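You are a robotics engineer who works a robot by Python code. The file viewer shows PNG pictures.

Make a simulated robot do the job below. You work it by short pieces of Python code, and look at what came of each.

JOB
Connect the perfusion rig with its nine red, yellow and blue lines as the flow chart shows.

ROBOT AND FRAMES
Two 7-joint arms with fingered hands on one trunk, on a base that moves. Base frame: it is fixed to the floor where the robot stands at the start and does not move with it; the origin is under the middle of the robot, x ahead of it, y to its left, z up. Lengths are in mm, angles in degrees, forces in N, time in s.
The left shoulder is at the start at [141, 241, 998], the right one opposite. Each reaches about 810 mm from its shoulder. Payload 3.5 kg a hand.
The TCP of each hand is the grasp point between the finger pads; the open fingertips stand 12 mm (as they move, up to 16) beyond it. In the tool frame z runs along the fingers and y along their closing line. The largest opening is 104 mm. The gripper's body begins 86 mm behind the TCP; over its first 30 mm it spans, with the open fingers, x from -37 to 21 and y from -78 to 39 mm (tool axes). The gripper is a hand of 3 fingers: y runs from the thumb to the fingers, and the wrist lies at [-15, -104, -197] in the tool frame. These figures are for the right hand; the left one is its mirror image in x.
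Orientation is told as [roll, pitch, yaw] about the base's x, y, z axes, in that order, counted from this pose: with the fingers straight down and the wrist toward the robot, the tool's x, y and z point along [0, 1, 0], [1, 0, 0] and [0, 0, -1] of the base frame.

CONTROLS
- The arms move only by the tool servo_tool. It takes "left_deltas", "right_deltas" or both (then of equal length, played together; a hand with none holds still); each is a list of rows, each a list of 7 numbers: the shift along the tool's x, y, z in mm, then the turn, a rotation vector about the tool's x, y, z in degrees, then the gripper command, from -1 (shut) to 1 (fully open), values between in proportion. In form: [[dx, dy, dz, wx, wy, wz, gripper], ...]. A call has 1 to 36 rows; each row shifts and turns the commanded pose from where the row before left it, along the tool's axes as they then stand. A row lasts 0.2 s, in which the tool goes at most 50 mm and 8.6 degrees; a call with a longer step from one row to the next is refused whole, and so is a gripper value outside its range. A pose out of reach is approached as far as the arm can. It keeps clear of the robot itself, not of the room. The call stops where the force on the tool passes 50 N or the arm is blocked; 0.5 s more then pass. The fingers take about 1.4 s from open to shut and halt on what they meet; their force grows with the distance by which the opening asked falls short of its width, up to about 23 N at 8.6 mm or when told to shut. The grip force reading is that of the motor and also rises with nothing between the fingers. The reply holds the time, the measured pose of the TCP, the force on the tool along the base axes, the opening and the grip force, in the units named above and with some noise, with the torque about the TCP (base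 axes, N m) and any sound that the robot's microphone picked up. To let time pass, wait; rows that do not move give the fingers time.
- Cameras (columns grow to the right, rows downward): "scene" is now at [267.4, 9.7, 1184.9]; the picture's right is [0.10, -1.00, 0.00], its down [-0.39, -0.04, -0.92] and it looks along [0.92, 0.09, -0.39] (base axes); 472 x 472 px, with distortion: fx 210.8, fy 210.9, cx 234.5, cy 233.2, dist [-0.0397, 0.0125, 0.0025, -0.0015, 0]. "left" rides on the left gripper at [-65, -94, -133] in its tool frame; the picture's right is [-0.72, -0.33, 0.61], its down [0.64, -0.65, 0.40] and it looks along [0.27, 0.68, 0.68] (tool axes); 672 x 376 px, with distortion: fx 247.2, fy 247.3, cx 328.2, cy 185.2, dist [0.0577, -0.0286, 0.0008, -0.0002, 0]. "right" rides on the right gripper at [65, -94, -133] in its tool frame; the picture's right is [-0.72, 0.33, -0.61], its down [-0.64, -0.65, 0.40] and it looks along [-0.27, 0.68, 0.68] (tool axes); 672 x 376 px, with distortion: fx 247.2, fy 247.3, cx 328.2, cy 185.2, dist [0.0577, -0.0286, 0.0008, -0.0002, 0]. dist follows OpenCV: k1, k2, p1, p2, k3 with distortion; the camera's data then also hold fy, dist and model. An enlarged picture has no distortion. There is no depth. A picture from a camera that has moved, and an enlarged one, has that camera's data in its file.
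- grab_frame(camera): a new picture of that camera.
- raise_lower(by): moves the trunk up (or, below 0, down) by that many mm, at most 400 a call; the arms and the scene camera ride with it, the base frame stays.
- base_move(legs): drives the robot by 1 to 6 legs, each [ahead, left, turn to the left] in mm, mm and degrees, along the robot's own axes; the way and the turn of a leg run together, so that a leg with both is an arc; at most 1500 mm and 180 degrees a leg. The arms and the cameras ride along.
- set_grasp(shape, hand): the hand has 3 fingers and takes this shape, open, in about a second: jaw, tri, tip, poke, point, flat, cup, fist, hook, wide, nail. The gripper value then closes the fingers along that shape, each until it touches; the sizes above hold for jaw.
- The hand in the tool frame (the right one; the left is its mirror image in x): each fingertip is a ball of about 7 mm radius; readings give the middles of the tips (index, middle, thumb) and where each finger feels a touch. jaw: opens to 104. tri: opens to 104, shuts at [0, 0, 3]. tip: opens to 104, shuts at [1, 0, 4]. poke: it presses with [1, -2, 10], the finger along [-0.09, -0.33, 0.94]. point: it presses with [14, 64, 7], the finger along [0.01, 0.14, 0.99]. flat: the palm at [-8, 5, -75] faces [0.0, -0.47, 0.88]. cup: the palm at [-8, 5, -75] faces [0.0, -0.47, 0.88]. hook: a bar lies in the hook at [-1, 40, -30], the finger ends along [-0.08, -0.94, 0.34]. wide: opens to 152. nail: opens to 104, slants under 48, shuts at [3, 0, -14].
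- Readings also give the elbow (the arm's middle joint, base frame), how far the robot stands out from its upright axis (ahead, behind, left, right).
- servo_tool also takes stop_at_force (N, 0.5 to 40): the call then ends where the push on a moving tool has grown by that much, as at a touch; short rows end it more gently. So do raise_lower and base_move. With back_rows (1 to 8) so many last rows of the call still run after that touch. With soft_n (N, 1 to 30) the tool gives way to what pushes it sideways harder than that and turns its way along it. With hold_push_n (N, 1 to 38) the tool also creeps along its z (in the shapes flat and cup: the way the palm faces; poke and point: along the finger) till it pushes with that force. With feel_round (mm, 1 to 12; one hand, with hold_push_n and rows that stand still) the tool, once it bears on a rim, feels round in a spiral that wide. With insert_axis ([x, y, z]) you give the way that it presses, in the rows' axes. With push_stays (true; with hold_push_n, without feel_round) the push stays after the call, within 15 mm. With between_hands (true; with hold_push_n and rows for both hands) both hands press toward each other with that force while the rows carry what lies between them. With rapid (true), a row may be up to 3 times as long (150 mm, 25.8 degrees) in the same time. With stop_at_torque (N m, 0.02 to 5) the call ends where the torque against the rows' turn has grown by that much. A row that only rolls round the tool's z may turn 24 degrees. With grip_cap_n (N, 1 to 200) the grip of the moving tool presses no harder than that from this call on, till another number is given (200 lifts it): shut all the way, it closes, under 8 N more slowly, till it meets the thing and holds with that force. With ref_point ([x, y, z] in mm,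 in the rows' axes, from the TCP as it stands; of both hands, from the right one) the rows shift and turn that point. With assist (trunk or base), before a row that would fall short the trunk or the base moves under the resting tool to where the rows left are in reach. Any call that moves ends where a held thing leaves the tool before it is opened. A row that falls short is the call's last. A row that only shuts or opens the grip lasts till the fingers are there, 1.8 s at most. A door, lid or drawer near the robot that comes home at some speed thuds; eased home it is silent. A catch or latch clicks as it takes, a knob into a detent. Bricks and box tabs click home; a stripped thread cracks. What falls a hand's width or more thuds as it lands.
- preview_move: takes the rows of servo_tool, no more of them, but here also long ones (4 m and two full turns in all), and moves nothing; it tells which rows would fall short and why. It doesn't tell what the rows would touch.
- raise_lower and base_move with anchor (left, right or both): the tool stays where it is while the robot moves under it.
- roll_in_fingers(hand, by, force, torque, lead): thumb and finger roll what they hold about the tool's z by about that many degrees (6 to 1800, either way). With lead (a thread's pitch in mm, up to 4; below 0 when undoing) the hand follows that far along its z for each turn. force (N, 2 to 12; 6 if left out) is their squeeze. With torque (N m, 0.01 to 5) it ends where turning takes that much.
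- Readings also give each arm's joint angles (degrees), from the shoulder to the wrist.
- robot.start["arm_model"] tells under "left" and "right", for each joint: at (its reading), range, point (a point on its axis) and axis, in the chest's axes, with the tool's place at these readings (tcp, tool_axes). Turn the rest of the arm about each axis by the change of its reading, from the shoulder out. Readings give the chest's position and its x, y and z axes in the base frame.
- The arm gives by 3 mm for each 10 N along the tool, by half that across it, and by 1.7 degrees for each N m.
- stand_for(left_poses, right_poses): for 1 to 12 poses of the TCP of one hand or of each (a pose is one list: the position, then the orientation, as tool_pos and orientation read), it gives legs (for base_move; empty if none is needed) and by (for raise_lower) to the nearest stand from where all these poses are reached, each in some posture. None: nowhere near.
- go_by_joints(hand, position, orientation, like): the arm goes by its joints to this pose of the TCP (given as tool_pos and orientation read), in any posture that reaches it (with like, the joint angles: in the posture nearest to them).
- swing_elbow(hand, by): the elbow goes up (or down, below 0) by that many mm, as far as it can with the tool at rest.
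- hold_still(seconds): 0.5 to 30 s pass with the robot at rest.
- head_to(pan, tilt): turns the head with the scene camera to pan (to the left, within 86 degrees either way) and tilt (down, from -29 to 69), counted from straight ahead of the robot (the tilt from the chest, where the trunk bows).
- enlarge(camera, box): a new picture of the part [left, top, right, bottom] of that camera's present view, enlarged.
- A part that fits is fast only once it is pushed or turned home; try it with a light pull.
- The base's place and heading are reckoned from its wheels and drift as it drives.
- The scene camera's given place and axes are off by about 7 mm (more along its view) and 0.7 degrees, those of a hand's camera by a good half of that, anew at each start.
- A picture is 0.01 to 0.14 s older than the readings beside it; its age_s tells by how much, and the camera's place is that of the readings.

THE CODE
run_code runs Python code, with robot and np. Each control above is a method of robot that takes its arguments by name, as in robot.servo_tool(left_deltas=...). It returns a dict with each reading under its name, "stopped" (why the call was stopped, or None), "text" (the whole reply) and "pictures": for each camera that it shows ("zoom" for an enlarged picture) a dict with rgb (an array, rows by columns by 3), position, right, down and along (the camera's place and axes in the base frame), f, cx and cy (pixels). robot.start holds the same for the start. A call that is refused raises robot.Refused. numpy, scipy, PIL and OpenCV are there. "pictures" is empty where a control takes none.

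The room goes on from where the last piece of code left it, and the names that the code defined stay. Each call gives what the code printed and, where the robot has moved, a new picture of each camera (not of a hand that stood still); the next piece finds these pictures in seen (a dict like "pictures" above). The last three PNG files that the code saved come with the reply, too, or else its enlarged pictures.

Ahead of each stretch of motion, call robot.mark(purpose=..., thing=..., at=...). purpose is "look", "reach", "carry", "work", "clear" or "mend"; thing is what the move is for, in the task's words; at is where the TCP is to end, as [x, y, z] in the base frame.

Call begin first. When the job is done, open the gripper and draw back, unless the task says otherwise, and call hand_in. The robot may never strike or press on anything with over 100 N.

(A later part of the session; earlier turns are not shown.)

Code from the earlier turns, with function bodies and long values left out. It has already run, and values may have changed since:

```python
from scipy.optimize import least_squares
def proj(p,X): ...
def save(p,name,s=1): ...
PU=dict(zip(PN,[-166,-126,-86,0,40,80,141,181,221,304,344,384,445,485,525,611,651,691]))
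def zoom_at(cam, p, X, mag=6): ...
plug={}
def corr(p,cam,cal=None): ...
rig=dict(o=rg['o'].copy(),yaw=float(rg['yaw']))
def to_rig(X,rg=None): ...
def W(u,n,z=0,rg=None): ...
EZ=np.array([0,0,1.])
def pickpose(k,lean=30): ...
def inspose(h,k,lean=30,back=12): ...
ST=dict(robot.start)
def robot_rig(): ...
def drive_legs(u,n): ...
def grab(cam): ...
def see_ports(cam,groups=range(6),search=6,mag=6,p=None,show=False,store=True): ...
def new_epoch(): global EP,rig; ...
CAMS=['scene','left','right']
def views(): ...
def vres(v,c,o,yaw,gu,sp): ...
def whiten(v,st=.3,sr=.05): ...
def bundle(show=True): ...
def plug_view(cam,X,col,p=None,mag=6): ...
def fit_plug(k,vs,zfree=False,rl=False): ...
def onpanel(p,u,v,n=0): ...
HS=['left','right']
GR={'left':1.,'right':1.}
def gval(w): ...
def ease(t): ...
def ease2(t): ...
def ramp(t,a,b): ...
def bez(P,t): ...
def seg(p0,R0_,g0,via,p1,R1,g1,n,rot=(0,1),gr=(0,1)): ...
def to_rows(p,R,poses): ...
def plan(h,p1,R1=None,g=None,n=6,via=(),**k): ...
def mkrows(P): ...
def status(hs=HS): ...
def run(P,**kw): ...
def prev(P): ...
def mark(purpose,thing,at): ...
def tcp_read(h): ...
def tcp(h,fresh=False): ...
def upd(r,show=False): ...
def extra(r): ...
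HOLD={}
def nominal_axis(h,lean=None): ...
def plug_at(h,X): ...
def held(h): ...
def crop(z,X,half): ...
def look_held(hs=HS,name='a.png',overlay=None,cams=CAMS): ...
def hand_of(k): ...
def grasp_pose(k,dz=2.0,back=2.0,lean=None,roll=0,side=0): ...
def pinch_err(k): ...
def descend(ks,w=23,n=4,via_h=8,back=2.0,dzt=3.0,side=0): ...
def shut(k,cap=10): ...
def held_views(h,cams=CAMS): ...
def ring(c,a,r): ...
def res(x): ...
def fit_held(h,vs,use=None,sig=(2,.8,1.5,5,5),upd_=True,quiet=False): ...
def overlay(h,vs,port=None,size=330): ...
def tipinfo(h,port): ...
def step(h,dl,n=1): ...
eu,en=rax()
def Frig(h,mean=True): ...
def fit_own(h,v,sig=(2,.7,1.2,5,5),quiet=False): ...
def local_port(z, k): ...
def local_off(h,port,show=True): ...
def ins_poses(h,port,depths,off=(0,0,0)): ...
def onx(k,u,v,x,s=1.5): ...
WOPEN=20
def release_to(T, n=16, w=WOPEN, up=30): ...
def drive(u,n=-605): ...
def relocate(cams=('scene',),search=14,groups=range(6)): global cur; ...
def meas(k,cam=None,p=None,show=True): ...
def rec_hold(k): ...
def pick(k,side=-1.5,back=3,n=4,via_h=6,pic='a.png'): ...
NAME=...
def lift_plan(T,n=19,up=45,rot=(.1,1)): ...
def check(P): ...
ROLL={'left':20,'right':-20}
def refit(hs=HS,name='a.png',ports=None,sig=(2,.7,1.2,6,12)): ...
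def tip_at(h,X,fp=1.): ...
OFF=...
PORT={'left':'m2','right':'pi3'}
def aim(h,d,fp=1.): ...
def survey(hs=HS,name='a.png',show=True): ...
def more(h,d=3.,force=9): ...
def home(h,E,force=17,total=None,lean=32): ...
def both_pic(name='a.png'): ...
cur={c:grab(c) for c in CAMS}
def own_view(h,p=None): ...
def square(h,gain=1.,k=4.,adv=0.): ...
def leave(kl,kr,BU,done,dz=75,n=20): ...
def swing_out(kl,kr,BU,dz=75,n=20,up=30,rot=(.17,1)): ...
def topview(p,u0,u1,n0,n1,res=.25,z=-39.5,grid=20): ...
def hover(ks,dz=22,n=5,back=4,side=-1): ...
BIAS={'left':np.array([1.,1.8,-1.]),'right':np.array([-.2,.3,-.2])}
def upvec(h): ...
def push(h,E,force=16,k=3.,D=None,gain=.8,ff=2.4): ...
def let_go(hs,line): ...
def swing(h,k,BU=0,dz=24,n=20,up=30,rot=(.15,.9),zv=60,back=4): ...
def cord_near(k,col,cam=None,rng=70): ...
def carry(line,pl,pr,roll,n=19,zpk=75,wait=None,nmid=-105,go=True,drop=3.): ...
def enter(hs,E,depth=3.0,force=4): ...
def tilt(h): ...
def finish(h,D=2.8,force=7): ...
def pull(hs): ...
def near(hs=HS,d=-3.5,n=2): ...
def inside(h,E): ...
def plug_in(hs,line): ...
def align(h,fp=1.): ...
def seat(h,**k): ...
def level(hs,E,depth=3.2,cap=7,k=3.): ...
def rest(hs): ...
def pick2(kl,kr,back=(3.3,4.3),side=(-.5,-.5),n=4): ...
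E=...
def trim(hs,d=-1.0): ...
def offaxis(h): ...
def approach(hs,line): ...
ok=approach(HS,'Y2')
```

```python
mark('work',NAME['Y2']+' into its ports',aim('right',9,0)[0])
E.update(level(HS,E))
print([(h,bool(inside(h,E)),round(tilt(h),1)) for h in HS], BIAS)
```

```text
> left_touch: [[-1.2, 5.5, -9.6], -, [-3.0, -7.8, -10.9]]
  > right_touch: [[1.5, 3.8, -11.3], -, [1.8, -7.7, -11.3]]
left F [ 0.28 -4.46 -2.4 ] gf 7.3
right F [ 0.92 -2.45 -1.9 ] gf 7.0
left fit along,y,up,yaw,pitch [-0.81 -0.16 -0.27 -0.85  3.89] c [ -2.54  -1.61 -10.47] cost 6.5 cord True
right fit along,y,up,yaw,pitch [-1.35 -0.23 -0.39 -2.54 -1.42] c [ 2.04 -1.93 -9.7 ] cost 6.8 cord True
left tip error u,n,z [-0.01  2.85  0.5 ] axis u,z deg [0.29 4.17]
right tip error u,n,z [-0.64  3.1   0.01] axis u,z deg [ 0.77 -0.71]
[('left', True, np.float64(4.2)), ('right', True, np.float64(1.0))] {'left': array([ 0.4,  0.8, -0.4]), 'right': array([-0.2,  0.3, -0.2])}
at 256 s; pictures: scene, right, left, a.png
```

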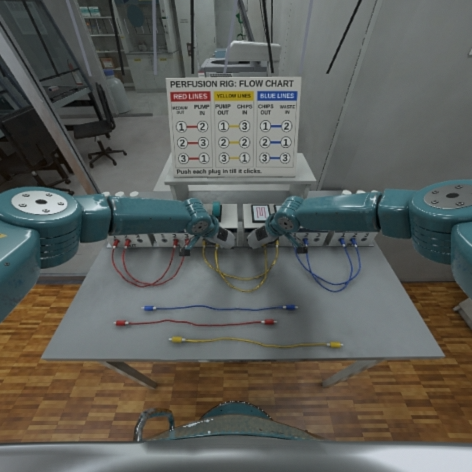

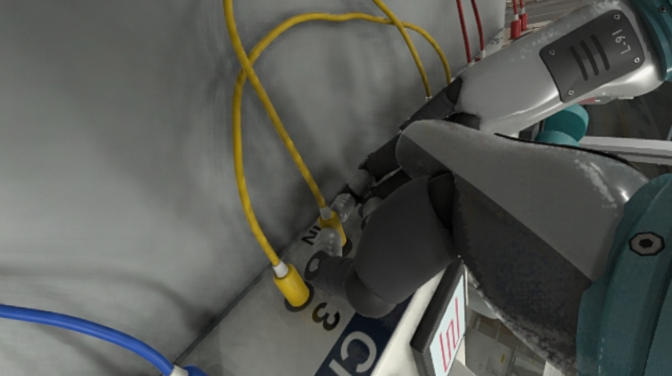

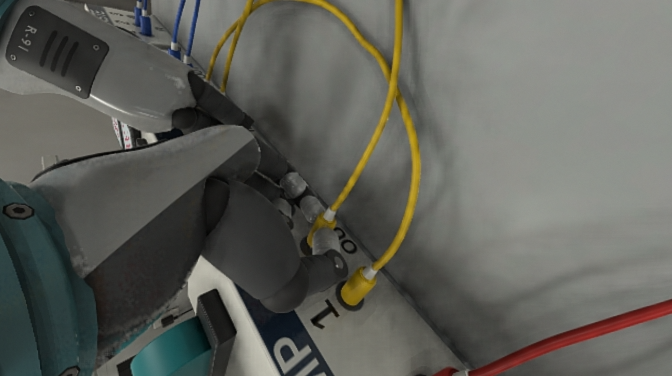

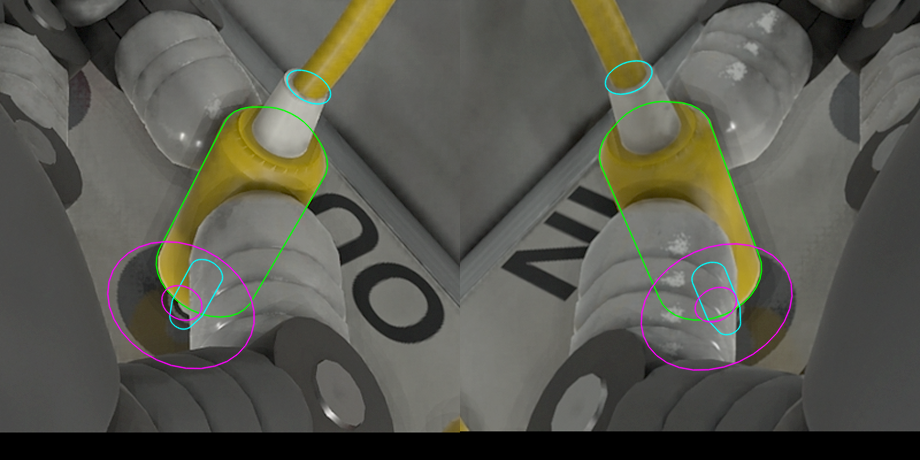

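```python
ok=seat('left',gain=.6)
print(ok)
if ok:
    E.update(survey(['right'],show=False)); print(inside('right',E),tilt('right'))
    if inside('right',E) and tilt('right')<7.5: print(seat('right',gain=.6))
```

```text
> left_touch: [[-0.7, 3.2, -10.4], -, [-4.3, -6.4, -10.0]]
  > right_touch: [[0.8, 4.2, -10.9], -, [2.4, -7.6, -10.8]]
  > heard: snap
left push 9.6 F [  0.18 -10.61  -5.  ] pinch [  2.02 -11.53   1.67] gf 22.4 CLICK
  > left_touch: [[-0.4, 4.9, -9.5], -, [-3.1, -6.5, -10.7]]
  > right_touch: [[0.9, 5.0, -10.7], -, [0.9, -7.8, -10.3]]
  > left_touch: [[-0.9, 4.8, -10.0], -, [-0.2, -7.0, -9.9]]
  > right_touch: [[0.9, 4.7, -11.8], -, [1.4, -7.3, -10.0]]
left pull [-1.57  3.49 -1.8 ] pinch [ -1.87 -14.96   0.93]
True
right fit along,y,up,yaw,pitch [-1.32 -0.19 -0.47 -4.01 -0.13] c [ 2.06 -1.74 -9.62] cost 6.9 cord True
right tip error u,n,z [-0.59  3.56 -0.04] axis u,z deg [1.68 0.98]
True 1.948865666058056
  > left_touch: [[0.5, 5.1, -9.5], -, [-0.3, -7.3, -9.6]]
  > right_touch: [[1.1, 4.4, -11.4], -, [1.7, -7.5, -10.4]]
  > heard: snap
right push 10.1 F [ 0.08 -8.29 -3.8 ] pinch [ -1.48 -12.36  -1.1 ] gf 23.0 CLICK
  > left_touch: [[-1.5, 5.0, -9.9], -, [-1.2, -7.3, -10.6]]
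  > right_touch: [[0.3, 3.5, -9.4], -, [2.0, -7.8, -9.9]]
right pull [-0.36  4.28 -4.6 ] pinch [ -0.23 -14.01   0.37]
True
at 262 s; pictures: scene, right, left, a.png
```

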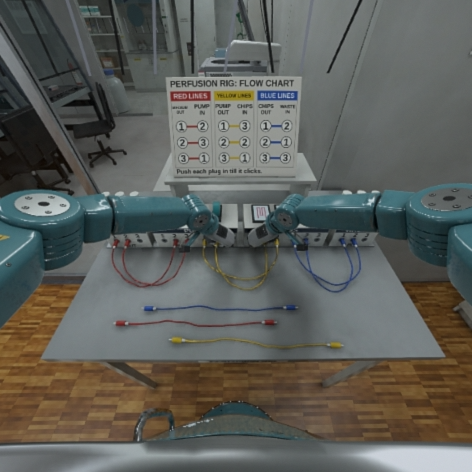

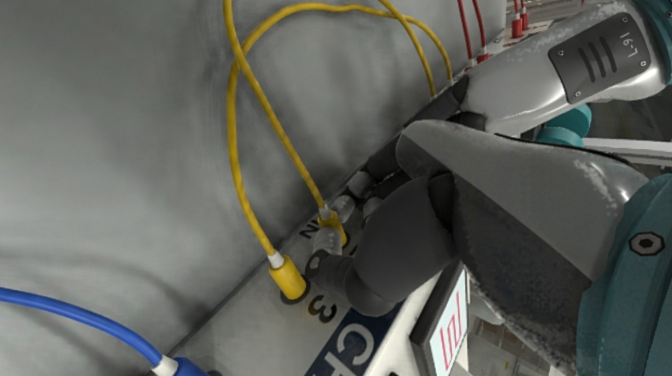

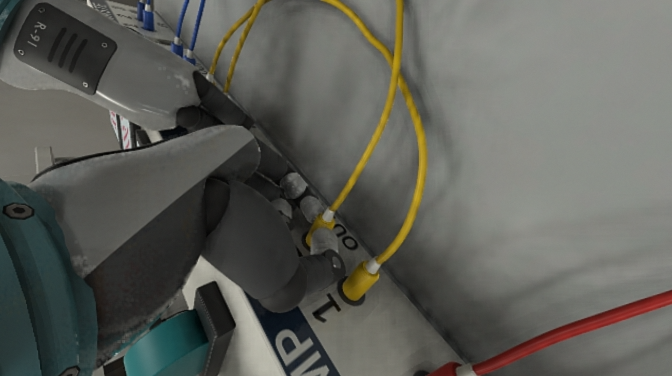

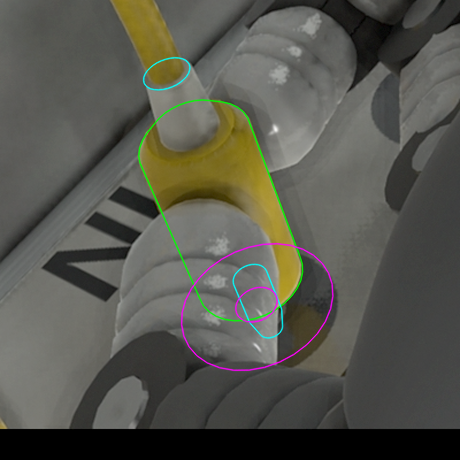

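```python
u0=robot_rig()[0]; print(robot_rig())
sv=dict(ROLL)
for stn in (560,580,600,620):
    for roll in (-20,-15):
        ROLL['right']=roll
        t,R=tip_at('right',W(685-stn+u0,9,0),0.)
        P={'right':plan('right',t,R,-1,10,via=[tcp('right')[0]-en*40+EZ*40])}
        txt=robot.preview_move(**mkrows(P))['text'].split('\n')
        print(stn,roll,[l for l in txt if 'fingertips at' not in l], 'z axis',to_rig(rig['o']+R[:,2]).round(2),'y',to_rig(rig['o']+R[:,1]).round(2))
ROLL.update(sv)
P={h:swing(h,'B3'+h[0],0,dz=24,n=21,rot=(.12,.95),back=3.5) for h in HS}; check(P)
print(robot.start['arm_model']['right'])
```

```text
(np.float64(241.2571314661445), np.float64(-609.7939704119904), -0.1315783973826612)
560 -20 ['every row is in reach'] z axis [-0.32  0.5  -0.81] y [-0.94 -0.04  0.34]
560 -15 ['every row is in reach'] z axis [-0.24  0.5  -0.83] y [-0.97 -0.04  0.26]
580 -20 ['every row is in reach'] z axis [-0.32  0.5  -0.81] y [-0.94 -0.04  0.34]
580 -15 ['every row is in reach'] z axis [-0.24  0.5  -0.83] y [-0.97 -0.04  0.26]
600 -20 ['every row is in reach'] z axis [-0.32  0.5  -0.81] y [-0.94 -0.04  0.34]
600 -15 ['every row is in reach'] z axis [-0.24  0.5  -0.83] y [-0.97 -0.04  0.26]
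620 -20 ['every row is in reach'] z axis [-0.32  0.5  -0.81] y [-0.94 -0.04  0.34]
620 -15 ['every row is in reach'] z axis [-0.24  0.5  -0.83] y [-0.97 -0.04  0.26]
spread 407 157 max turn 7.0 ['every row is in reach']
{'at': [168.42, 49.82, -77.55, 100.13, 110.46, -115.17, 56.48], 'range': [[-66.0, 170.0], [-23.0, 147.0], [-147.0, 147.0], [2.0, 144.0], [-164.0, 164.0], [-115.0, 115.0], [-172.0, 172.0]], 'point': [[20.0, -173.5, 0.0], [20.0, -240.5, 0.0], [31.7, -309.7, 57.2], [57.3, -452.9, 212.9], [53.2, -404.1, 292.6], [37.4, -261.2, 415.9], [83.5, -261.2, 385.8]], 'axis': [[0.0, -1.0, 0.0], [0.9796, 0.0, -0.2007], [0.1295, -0.7641, 0.632], [-0.9897, -0.1391, 0.0346], [-0.0833, 0.7546, 0.6509], [0.4552, -0.5522, 0.6985], [0.8378, -0.0001, -0.546]], 'slides': [False, False, False, False, False, False, False], 'tcp': [202.8, -246.1, 265.9], 'tool_axes': [[0.0, 1.0, -0.0001], [0.9403, 0.0, 0.3404], [0.3404, -0.0001, -0.9403]]}
at 262 s; pictures: scene
```

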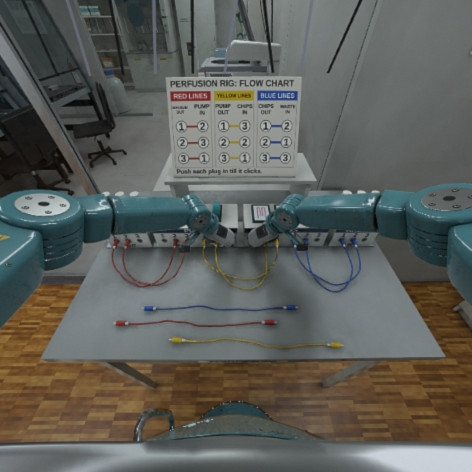

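```python
let_go(HS,'Y2')
P={h:swing(h,'B3'+h[0],0,dz=24,n=21,rot=(.12,.95),back=3.5) for h in HS}
mark('reach',NAME['B3']+' plugs',P['right'][-1][0])
if check(P):
    r=run(P); status()
    for k in ('B3l','B3r'): meas(k); print(pinch_err(k)); cord_near(k,'RYB')
    both_pic('b.png')
```

```text
> left_mean force: [0.37, 1.06, -0.15]
  > right_mean force: [0.41, -0.11, -0.15]
spread 407 155 max turn 7.0 ['every row is in reach']
left rig [  -6.67 -224.79  -21.23] F [-0.53  0.55 -0.3 ] w 20.1 gf 0.0 tips [[-2.0, 16.9, -13.2], [8.6, -4.1, -46.5], [-2.2, -18.1, -15.2]] q [70, 40, -112, 122, 16, -100, 86]
right rig [ 401.14 -224.48  -23.61] F [-1.05  0.34 -0.2 ] w 20.5 gf 0.0 tips [[1.5, 18.8, -12.8], [-9.1, -3.7, -46.4], [2.3, -18.2, -15.2]] q [69, 24, -110, 115, 20, -106, 88]
B3l left [  -0.94 -223.63   88.97] was [  -0.69 -223.63] 90.4 err 0.11
[-3.47 -1.58 25.28]
B3l R [(-25, [-37]), (-10, [-39]), (0, [-40]), (10, [-41])]
B3l Y [(-25, []), (-10, []), (0, []), (10, [])]
B3l B [(-25, [3]), (-10, [-2]), (0, [4]), (10, [5])]
B3r right [ 393.19 -224.31  -87.2 ] was [ 395.17 -221.86] -89.1 err 0.19
[-1.7  -0.62 22.65]
B3r R [(-25, []), (-10, []), (0, []), (10, [])]
B3r Y [(-25, []), (-10, []), (0, []), (10, [])]
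B3r B [(-25, [5]), (-10, [-2]), (0, [4]), (10, [5])]
at 268 s; pictures: scene, right, left, b.png
```

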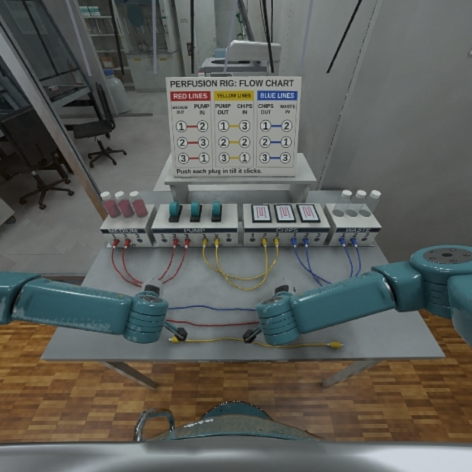

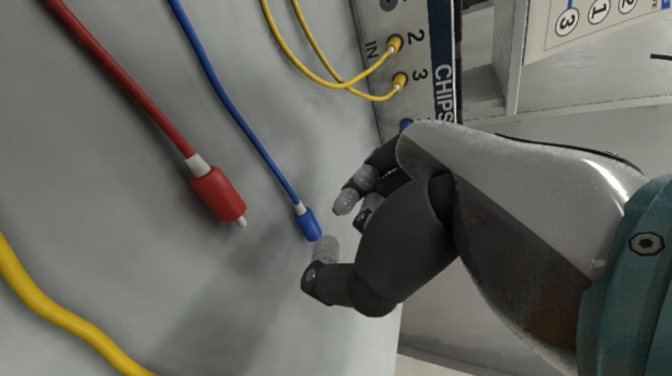

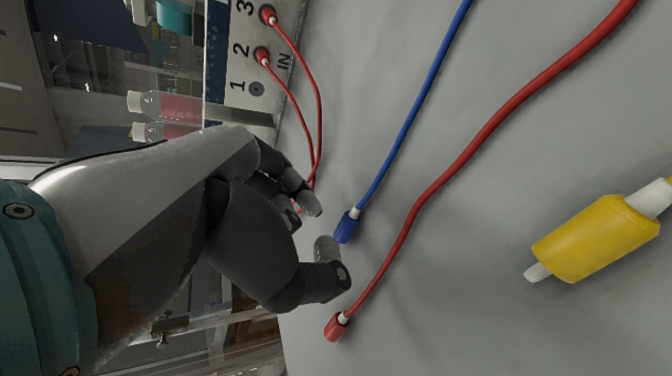

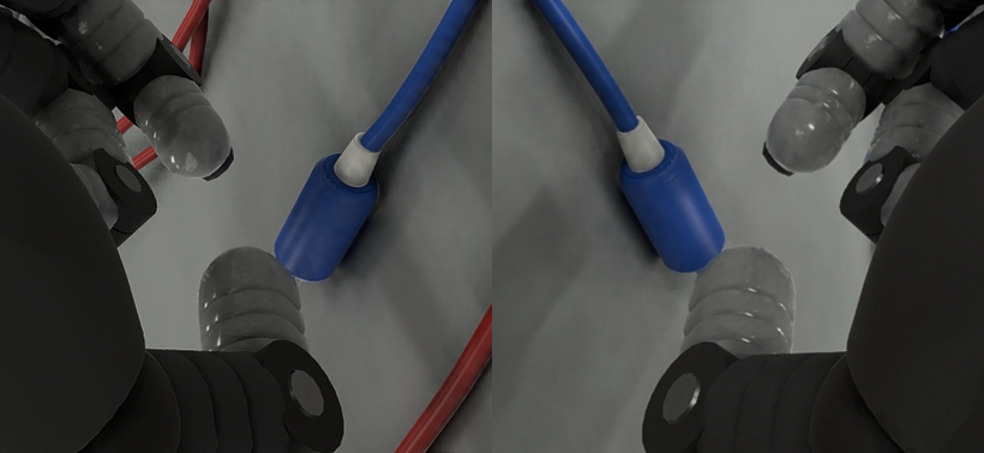

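```python
mark('reach',NAME['B3']+' plugs',grasp_pose('B3r')[0])
ok=pick2('B3l','B3r'); print(ok)
```

```text
STOPPED: stopped in row 7 (left hand): the force on the tool changed by as much as was asked; the commanded pose now lies on the row's line, as far along as the tool got
  > left_touch: [[-6.7, 12.8, -7.2], -, -]
pinch [array([-2.78, -0.2 ,  1.77]), array([-3.44,  2.43,  4.74])]
  > left_mean force: [0.44, 0.42, 3.24]
  > left_touch: [[-4.4, 6.0, -11.5], -, [-2.7, -7.1, -13.2]]
  > right_mean force: [0.0, -0.01, 2.07]
  > right_touch: [[2.6, 5.3, -10.2], -, [2.2, -8.7, -12.7]]
left held at [ -2.13  -1.   -10.55] pinch err [-1.99  0.43  1.71]
right held at [  3.62  -1.   -11.06] pinch err [-0.96  1.08  1.54]
left rig [  -8.07 -222.51  -44.83] F [-0.29  0.34  5.5 ] w 8.3 gf 9.5 tips [[-3.5, 10.5, -14.0], [7.9, -2.9, -56.8], [-3.1, -13.5, -15.8]] q [68, 40, -114, 118, 12, -96, 86]
right rig [ 401.75 -222.5   -44.75] F [-1.42  1.25  2.9 ] w 8.1 gf 10.0 tips [[4.4, 10.3, -13.5], [-8.8, -2.4, -57.8], [3.1, -12.9, -15.8]] q [66, 24, -112, 111, 18, -103, 88]
True
at 273 s; pictures: scene, right, left, b.png
```

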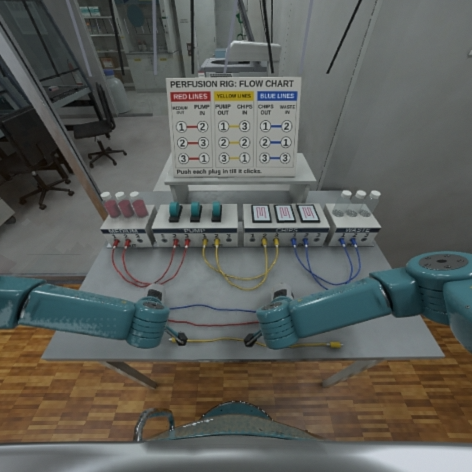

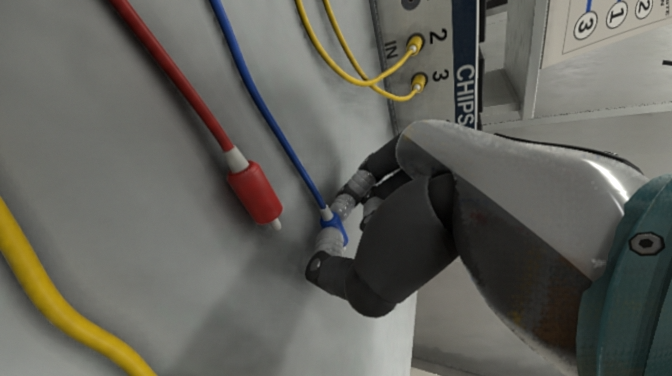

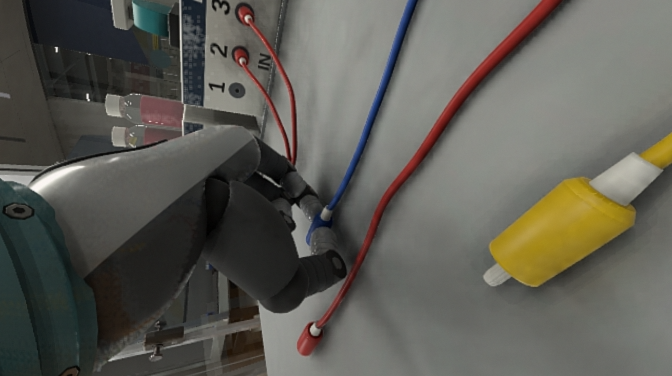

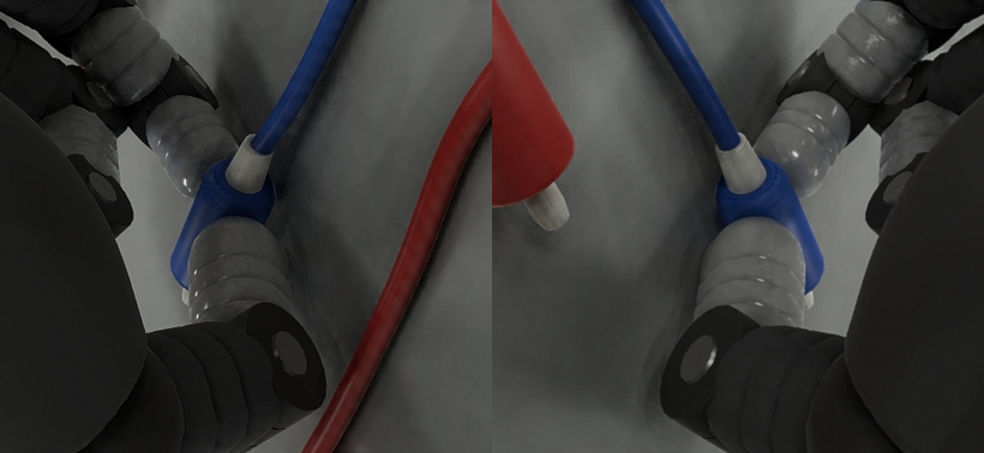

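```python
ROLL.update(left=20,right=-20); PORT.update(left='co3',right='w3'); OFF.clear()
print([k for k in PU])
u0=robot_rig()[0]; STN=600; T={}
for h,du in zip(HS,(-8,8)):
    t,Rt=tip_at(h,W(PU[PORT[h]]-STN+u0+du,-115,125),0.); p,R=tcp(h); a=to_rig(p); b=to_rig(t)
    T[h]=(t,Rt,[W(a[0]*.6+b[0]*.4,-195,115)])
P=lift_plan(T,n=19)
print(check(P))
for a,b in list(zip(P['left'],P['right']))[::2]: print(to_rig(a[0]),to_rig(b[0]))
```

```text
['m1', 'm2', 'm3', 'pi1', 'pi2', 'pi3', 'po1', 'po2', 'po3', 'ci1', 'ci2', 'ci3', 'co1', 'co2', 'co3', 'w1', 'w2', 'w3']
spread 409 179 max turn 6.9 ['every row is in reach']
True
[  -8.05 -222.5   -37.67] [ 401.75 -222.5   -38.9 ]
[  -7.14 -222.1   -16.28] [ 401.52 -222.27  -21.37]
[  -1.64 -219.51   11.99] [ 400.04 -220.75    2.22]
[  12.37 -212.57   42.28] [ 395.77 -216.12   29.45]
[  34.6  -200.84   69.45] [ 387.72 -206.88   57.17]
[  61.75 -185.59   90.57] [ 376.12 -192.67   81.86]
[  90.05 -168.7   104.81] [ 362.41 -174.66  100.51]
[ 116.13 -152.25  112.82] [ 348.78 -155.58  111.79]
[ 137.2  -138.34  116.23] [ 337.47 -138.81  116.75]
[ 151.04 -128.88  117.07] [ 330.06 -127.34  118.04]
at 273 s; pictures: scene
```

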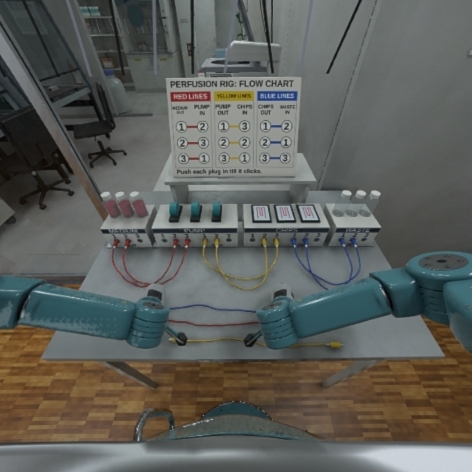

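```python
mark('carry',NAME['B3']+' to its ports',W(685,-20,0))
r=run(P,grip_cap_n=200); status(); refit(HS,'a.png')
```

```text
> left_touch: [[-5.3, 5.1, -10.9], -, [-3.8, -6.5, -12.3]]
  > right_touch: [[2.0, 4.0, -9.9], -, [2.7, -7.9, -10.9]]
left rig [ 150.08 -127.85  116.18] F [-0.08  0.58  0.4 ] w 6.4 gf 10.1 tips [[-5.4, 9.0, -13.5], [8.0, -1.2, -57.9], [-2.9, -12.1, -14.7]] q [105, 31, -115, 112, 65, -46, -12]
right rig [ 330.49 -127.71  113.93] F [-1.02 -0.11 -0.4 ] w 6.1 gf 10.7 tips [[2.8, 8.9, -14.5], [-8.5, -1.9, -59.0], [3.5, -13.5, -14.9]] q [97, 50, -120, 111, 2, 1, 47]
left fit along,y,up,yaw,pitch [-0.52  0.36 -0.32  1.77  9.08] c [ -2.74  -1.19 -10.53] cost 7.6 cord True
right fit along,y,up,yaw,pitch [ 2.91 -0.09  0.63 -0.23 18.29] c [  0.78  -2.39 -10.15] cost 8.4 cord True
at 277 s; pictures: scene, right, left, a.png
```

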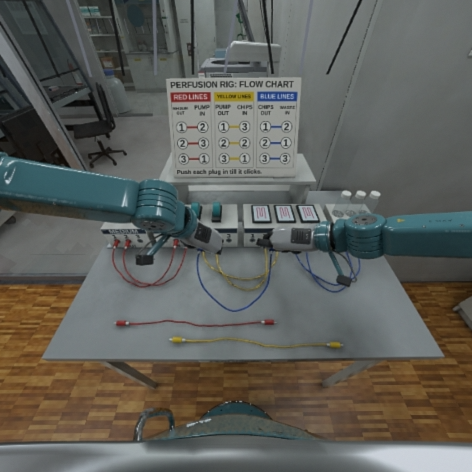

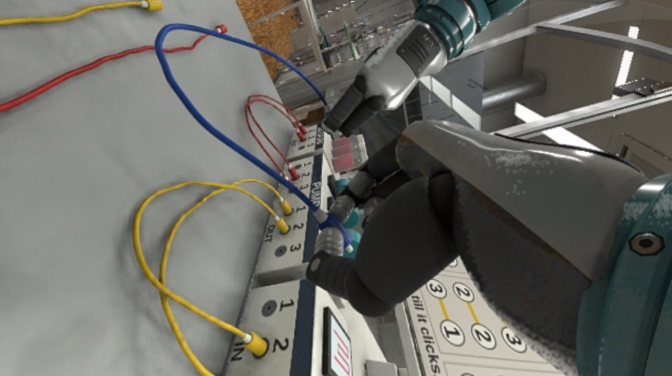

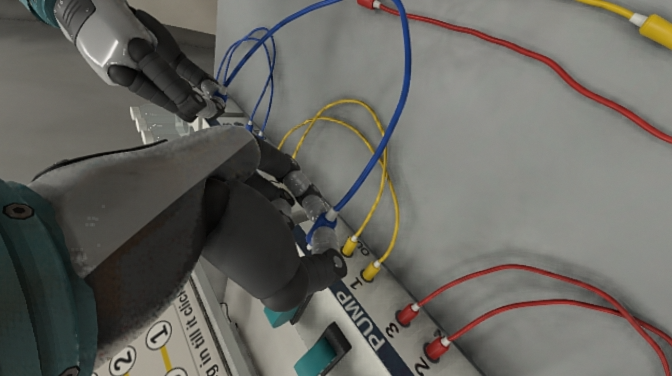

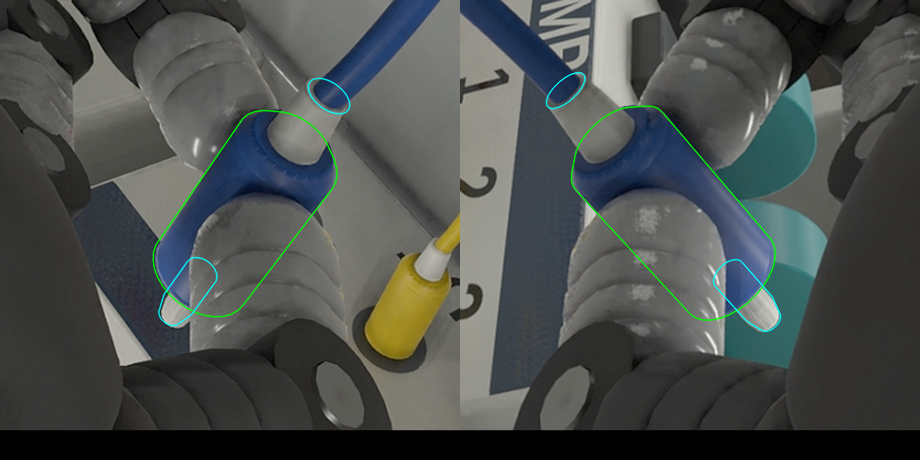

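```python
drive(600,-605); relocate(); status()
```

```text
> left_touch: [[-4.9, 4.4, -11.5], -, [-4.5, -7.3, -12.0]]
  > right_touch: [[1.7, 4.0, -10.2], -, [2.1, -8.0, -10.9]]
robot at [ 600.3  -602.19    0.07]
scene {'m3': [5.2, -3.5], 'pi1': [4.5, -3.3], 'po3': [3.0, -3.2]}
rig {'o': array([841.26, 316.74, 891.63]), 'yaw': 22.882221841758373} chi2 0.01 robot [ 600.14 -604.7     0.12]
left rig [ 506.7  -124.1   116.51] F [ 0.75  0.23 -0.2 ] w 6.4 gf 10.4 tips [[-5.4, 9.0, -13.5], [8.0, -1.2, -57.9], [-2.9, -12.1, -14.7]] q [105, 31, -115, 112, 65, -46, -12]
right rig [ 685.19 -121.46  115.41] F [-0.46  0.19 -0.1 ] w 6.1 gf 10.1 tips [[2.8, 8.9, -14.5], [-8.5, -1.9, -59.0], [3.5, -13.5, -14.9]] q [97, 50, -120, 111, 2, 0, 47]
at 280 s; pictures: scene, right, left, 1276_zoom.png, 1277_zoom.png, 1278_zoom.png
```

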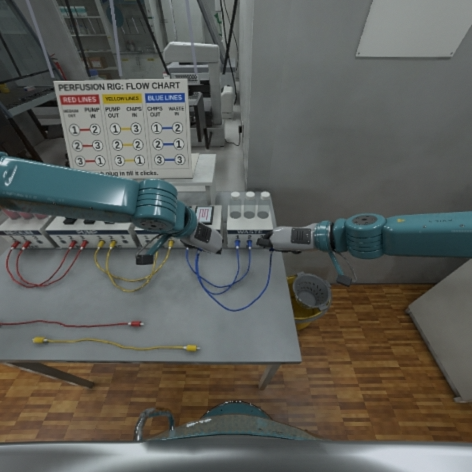

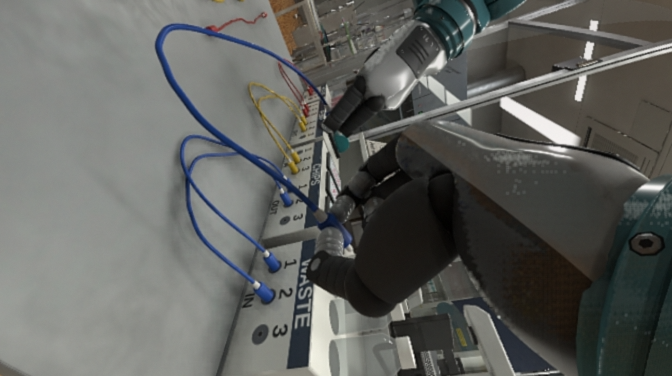

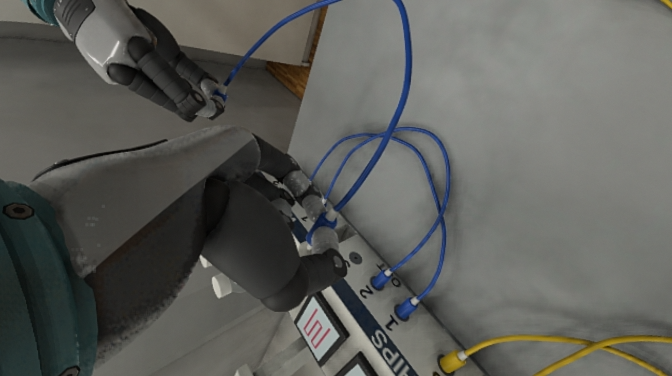

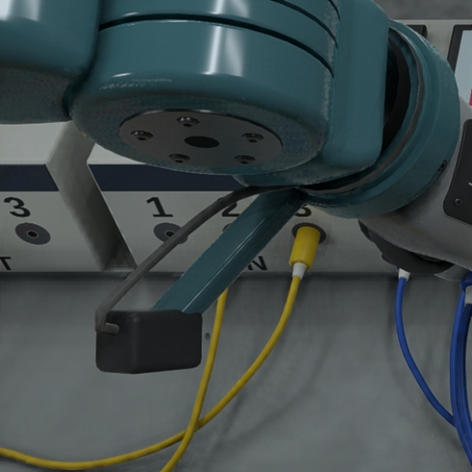

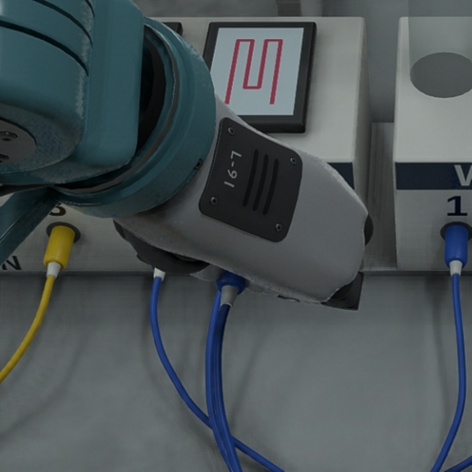

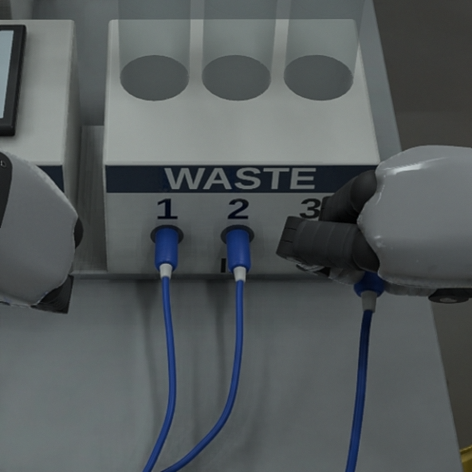

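```python
relocate(cams=('left','right'),search=10,groups=[3,4,5])
P={}
for h in HS:
    t,Rt=tip_at(h,W(PU[PORT[h]],-11,-3.),0.); p,R=tcp(h); b=to_rig(t); a=to_rig(p)
    P[h]=plan(h,t,Rt,-1,10,via=[W(b[0],-85,b[2]+45),t-en*25+EZ*4],rot=(0,.8))
print(check(P))
for a,b in list(zip(P['left'],P['right'])): print(to_rig(a[0]),to_rig(b[0]))
print(robot.preview_move(**mkrows(P))['text'])
save(cur['right'],'a.png',1.5)
```

```text
left {'co3': [1.3, 2.3]}
right {'ci1': [1.4, -0.1], 'co3': [1.1, 0.2], 'w3': [1.1, 0.4]}
rig {'o': array([841.27, 315.83, 891.63]), 'yaw': 22.84056336499068} chi2 0.27 robot [ 599.73 -603.92    0.16]
spread 176 160 max turn 0.2 ['every row is in reach']
True
[ 507.01 -119.44  107.87] [ 683.71 -116.97  106.68]
[ 508.54 -113.26   94.93] [ 682.67 -111.24   93.61]
[ 510.31 -105.14   78.91] [ 681.46 -103.66   77.42]
[512.11 -95.32  61.04] [680.23 -94.43  59.35]
[513.74 -84.06  42.58] [679.12 -83.76  40.69]
[515.06 -71.67  24.83] [678.21 -71.9   22.75]
[515.97 -58.56   9.14] [677.59 -59.22   6.88]
[516.46 -45.35  -3.12] [677.25 -46.31  -5.5 ]
[516.63 -33.17 -10.76] [677.14 -34.28 -13.19]
[516.64 -24.08 -13.64] [677.13 -25.26 -16.06]
every row is in reach
left fingertips at the last pose, as now bent (base frame): [[1015.0, -185.0, 884.0], [1007.0, -194.0, 929.0], [1008.0, -167.0, 893.0]]
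right fingertips at the last pose, as now bent (base frame): [[1069.0, -319.0, 889.0], [1068.0, -348.0, 927.0], [1077.0, -339.0, 882.0]]
at 280 s; pictures: scene, a.png
```

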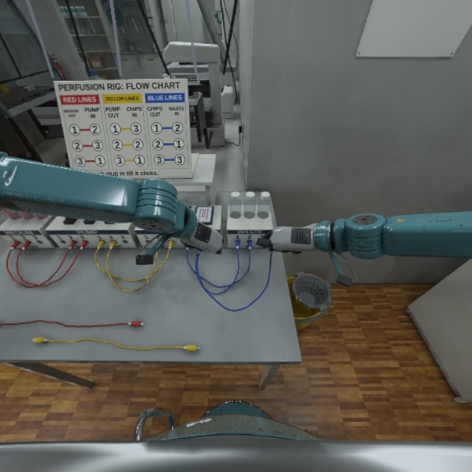

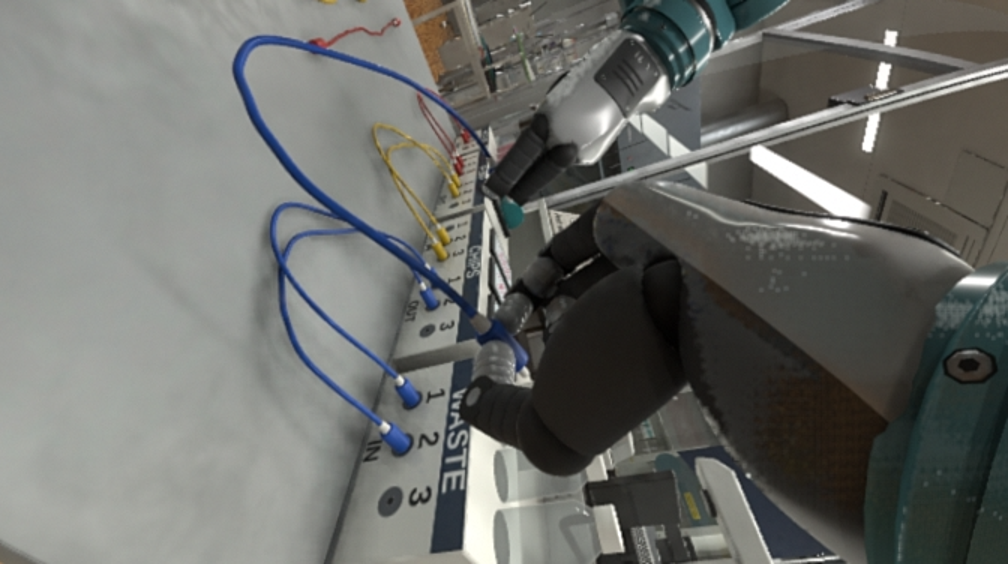

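```python
p,R=tcp('right'); X=p+R@np.array([0,25,-25.])
cur={c:grab(c) for c in CAMS}
zs={}
for c,m in (('left',5),('scene',6),('right',2.4)):
    zs[c]=corr(zoom_at(c,corr(cur[c],c),X,m),c)
import cv2
def grid_overlay(z,pts):
    im=z['rgb'].copy()
    for q,col in pts:
        uv=proj(z,p+R@np.array(q,float)); cv2.circle(im,(int(uv[0]),int(uv[1])),3,col,-1)
    return im
pts=[([2.8,8.9,-14.5],(255,0,0)),([-8.5,-1.9,-59],(0,255,0)),([3.5,-13.5,-14.9],(255,255,0))]
for i,c in enumerate(zs): save(grid_overlay(zs[c],pts),'abc'[i]+'.png',1.5); print(c,zs[c]['rgb'].shape)
```

```text
left (378, 672, 3)
scene (472, 472, 3)
right (378, 672, 3)
at 280 s; pictures: a.png, b.png, c.png
```

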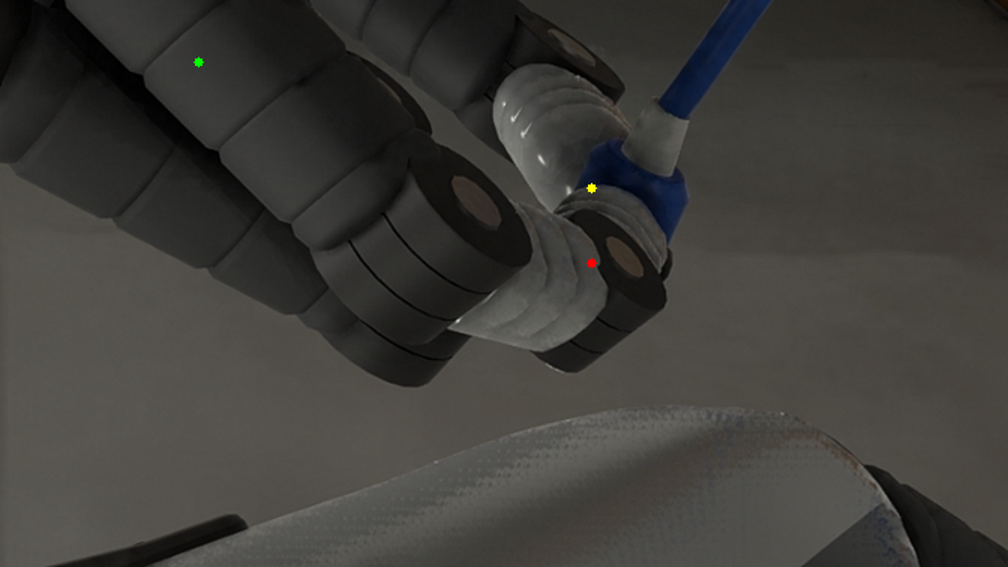

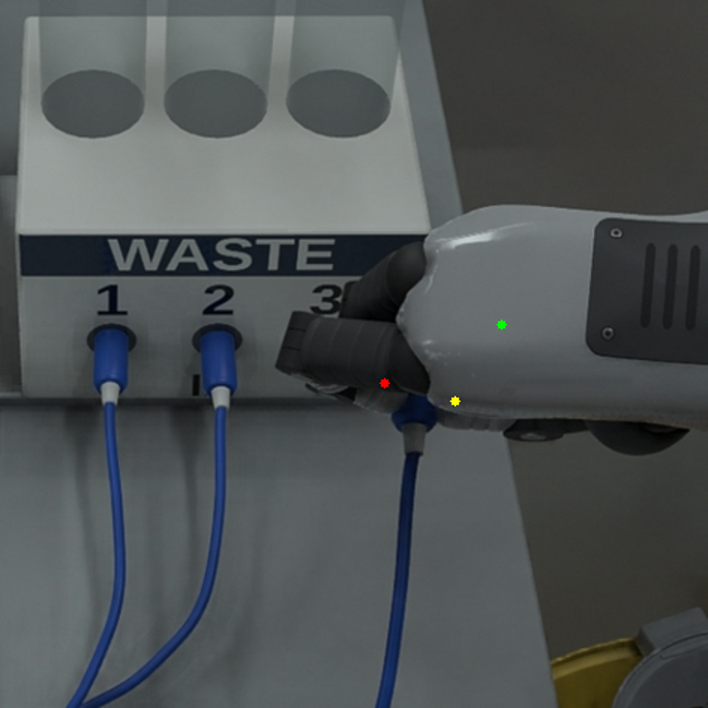

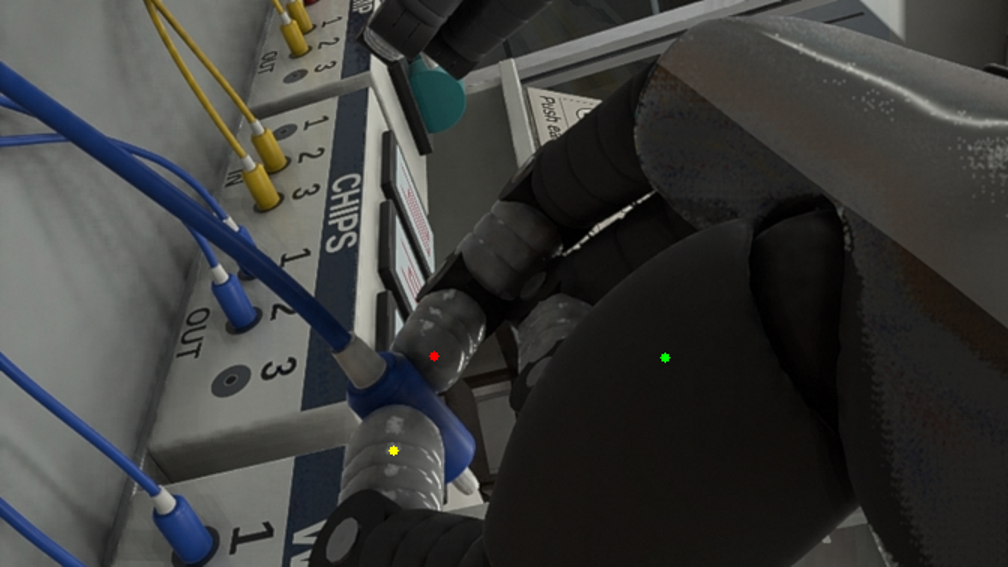

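```python
c_,a_=HOLD['right']['c'],HOLD['right']['a']
ref=p+R@(c_-a_*21)
offL=np.array([675,110])/1.5-proj(zs['left'],ref); print('off',offL, proj(zs['right'],ref)*1.5)
def tri(uvL,uvR):
    f=least_squares(lambda q:np.r_[proj(zs['left'],p+R@q)+offL-np.array(uvL)/1.5,proj(zs['right'],p+R@q)-np.array(uvR)/1.5],[5,30,-20.]); return f.x,np.round(f.fun,1)
dip=tri((624,257),(437,275)); pip=tri((476,202),(515,180)); print(dip,pip)
sv=ROLL['right']
for roll in (-20,-25,-30):
    ROLL['right']=roll
    for d,zz in ((-11,-3),(-3,0),(3,0)):
        t,Rt=tip_at('right',W(685,d,zz),0.)
        print(roll,d,'DIP',to_rig(t+Rt@(dip[0]-[7,0,0]))-[645,0,0],'PIP',to_rig(t+Rt@(pip[0]-[8,0,0]))-[645,0,0],'thumb tip',to_rig(t+Rt@np.array([3.5,-13.5,-14.9])))
ROLL['right']=sv
```

```text
off [  0.42 -10.33] [338.41 337.45]
(array([  9.75,  24.1 , -15.17]), array([-0.8,  0.4, -1.4, -0.3])) (array([ 10.88,  38.45, -34.25]), array([ 1.1, -0.4,  2.1,  0.2]))
-20 -11 DIP [ 14.05 -35.28   3.23] PIP [  6.22 -44.97  23.6 ] thumb tip [694.17 -35.71 -10.2 ]
-20 -3 DIP [ 14.05 -27.28   6.23] PIP [  6.22 -36.97  26.6 ] thumb tip [694.17 -27.71  -7.2 ]
-20 3 DIP [ 14.05 -21.28   6.23] PIP [  6.22 -30.97  26.6 ] thumb tip [694.17 -21.71  -7.2 ]
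-25 -11 DIP [ 14.69 -35.28   5.47] PIP [  8.66 -44.97  26.44] thumb tip [693.51 -35.71 -10.98]
-25 -3 DIP [ 14.69 -27.28   8.47] PIP [  8.66 -36.97  29.44] thumb tip [693.51 -27.71  -7.98]
-25 3 DIP [ 14.69 -21.28   8.47] PIP [  8.66 -30.97  29.44] thumb tip [693.51 -21.71  -7.98]
-30 -11 DIP [ 15.53 -35.28   7.64] PIP [ 11.35 -44.97  29.06] thumb tip [692.78 -35.71 -11.69]
-30 -3 DIP [ 15.53 -27.28  10.64] PIP [ 11.35 -36.97  32.06] thumb tip [692.78 -27.71  -8.69]
-30 3 DIP [ 15.53 -21.28  10.64] PIP [ 11.35 -30.97  32.06] thumb tip [692.78 -21.71  -8.69]
at 280 s; pictures: none, as the robot has not moved
```

```python
ROLL['right']=-27
P={}
for h in HS:
    t,Rt=tip_at(h,W(PU[PORT[h]],-11,-2. if h=='left' else -1.),0.); p,R=tcp(h); b=to_rig(t); a=to_rig(p)
    P[h]=plan(h,t,Rt,-1,10,via=[W(b[0],-85,b[2]+45),t-en*25+EZ*6],rot=(0,.8))
mark('carry',NAME['B3']+' to its ports',t)
if check(P):
    r=run(P,grip_cap_n=200); status()
    if not r['stopped']: E=survey(show=False)
```

```text
spread 176 158 max turn 1.1 ['every row is in reach']
  > left_touch: [[-3.9, 4.8, -11.5], -, [-4.5, -6.6, -11.3]]
  > right_touch: [[1.8, 4.1, -10.5], -, [2.0, -7.1, -11.4]]
left rig [515.39 -23.4  -13.2 ] F [ 0.42 -0.29  0.2 ] w 6.4 gf 10.5 tips [[-5.4, 9.0, -13.5], [8.0, -1.2, -57.9], [-2.9, -12.1, -14.7]] q [88, 16, -119, 72, 73, -30, -32]
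right rig [677.29 -26.57 -12.18] F [ 0.3  0.2 -0.2] w 6.2 gf 10.0 tips [[2.8, 8.9, -14.5], [-8.5, -1.9, -59.0], [3.5, -13.5, -14.9]] q [64, 31, -95, 62, 0, 27, 35]
left fit along,y,up,yaw,pitch [-0.61  0.31 -0.57  1.31  9.36] c [ -2.94  -1.24 -10.36] cost 6.6 cord True
right fit along,y,up,yaw,pitch [ 3.   -0.    0.53 -0.46 20.83] c [  0.75  -2.3  -10.02] cost 7.9 cord True
left tip error u,n,z [ 0.7  -9.82 -1.19] axis u,z deg [3.62 8.64]
right tip error u,n,z [  1.42 -13.1    1.5 ] axis u,z deg [ 9.37 17.37]
at 282 s; pictures: scene, right, left, a.png
```

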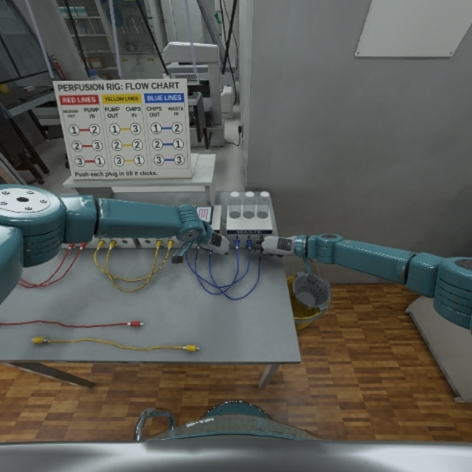

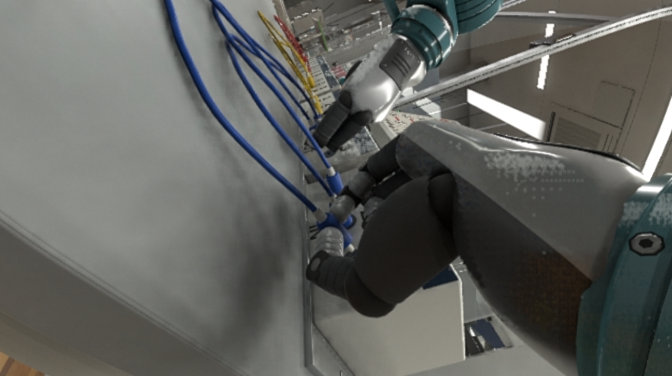

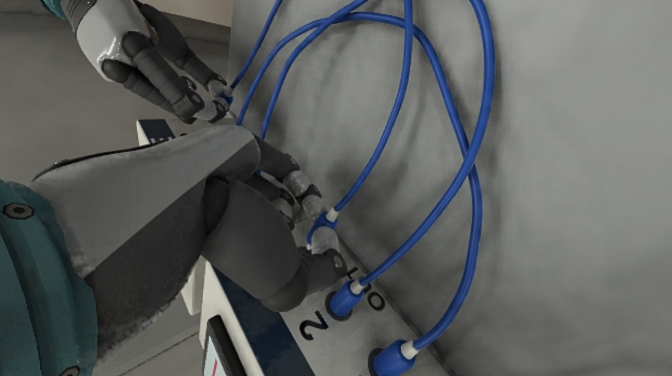

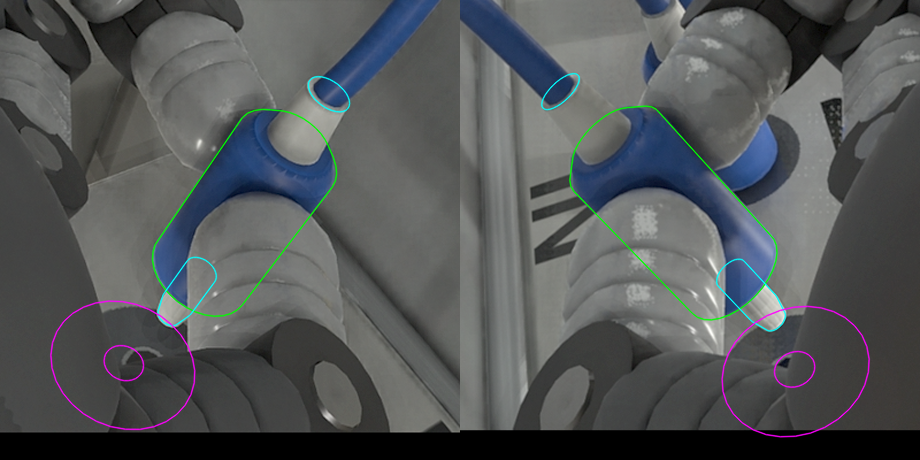

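```python
print(OFF)
mark('work',NAME['B3']+' into its ports',aim('right',9,0)[0])
E.update(near(HS,d=-3.2,n=3)); print(OFF,[ (h,offaxis(h)) for h in HS]); status()
```

```text
{'left': array([-2.13, -0.62, -1.44]), 'right': array([ 0.66,  0.57, -1.  ])}
  > left_touch: [[-3.7, 5.2, -10.7], -, [-4.7, -6.8, -12.0]]
  > right_touch: [[1.7, 3.9, -9.4], -, [1.7, -6.0, -11.2]]
left fit along,y,up,yaw,pitch [-0.81  0.1  -0.44  2.08  9.63] c [ -3.05  -1.45 -10.57] cost 7.4 cord True
right fit along,y,up,yaw,pitch [ 2.83 -0.2   0.69 -0.92 21.38] c [  0.82  -2.5  -10.24] cost 8.9 cord True
left tip error u,n,z [-0.55 -5.42  0.28] axis u,z deg [4.39 8.68]
right tip error u,n,z [ 0.81 -3.67  0.22] axis u,z deg [ 9.49 17.59]
{'left': array([-1.02, -1.33, -1.58]), 'right': array([ 1.78,  0.32, -0.93])} [('left', 0.19335986036389016), ('right', 0.6111024813034227)]
left rig [515.1  -19.48 -12.07] F [-0.89 -0.06  0.1 ] w 6.4 gf 10.2 tips [[-5.4, 9.0, -13.5], [8.0, -1.2, -57.9], [-2.9, -12.1, -14.7]] q [87, 16, -118, 71, 75, -30, -34]
right rig [677.47 -17.23 -13.54] F [-0.18  0.08 -0.2 ] w 6.2 gf 10.4 tips [[2.8, 8.9, -14.5], [-8.5, -1.9, -59.0], [3.5, -13.5, -14.9]] q [65, 29, -95, 58, -1, 30, 36]
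at 284 s; pictures: scene, right, left, a.png
```

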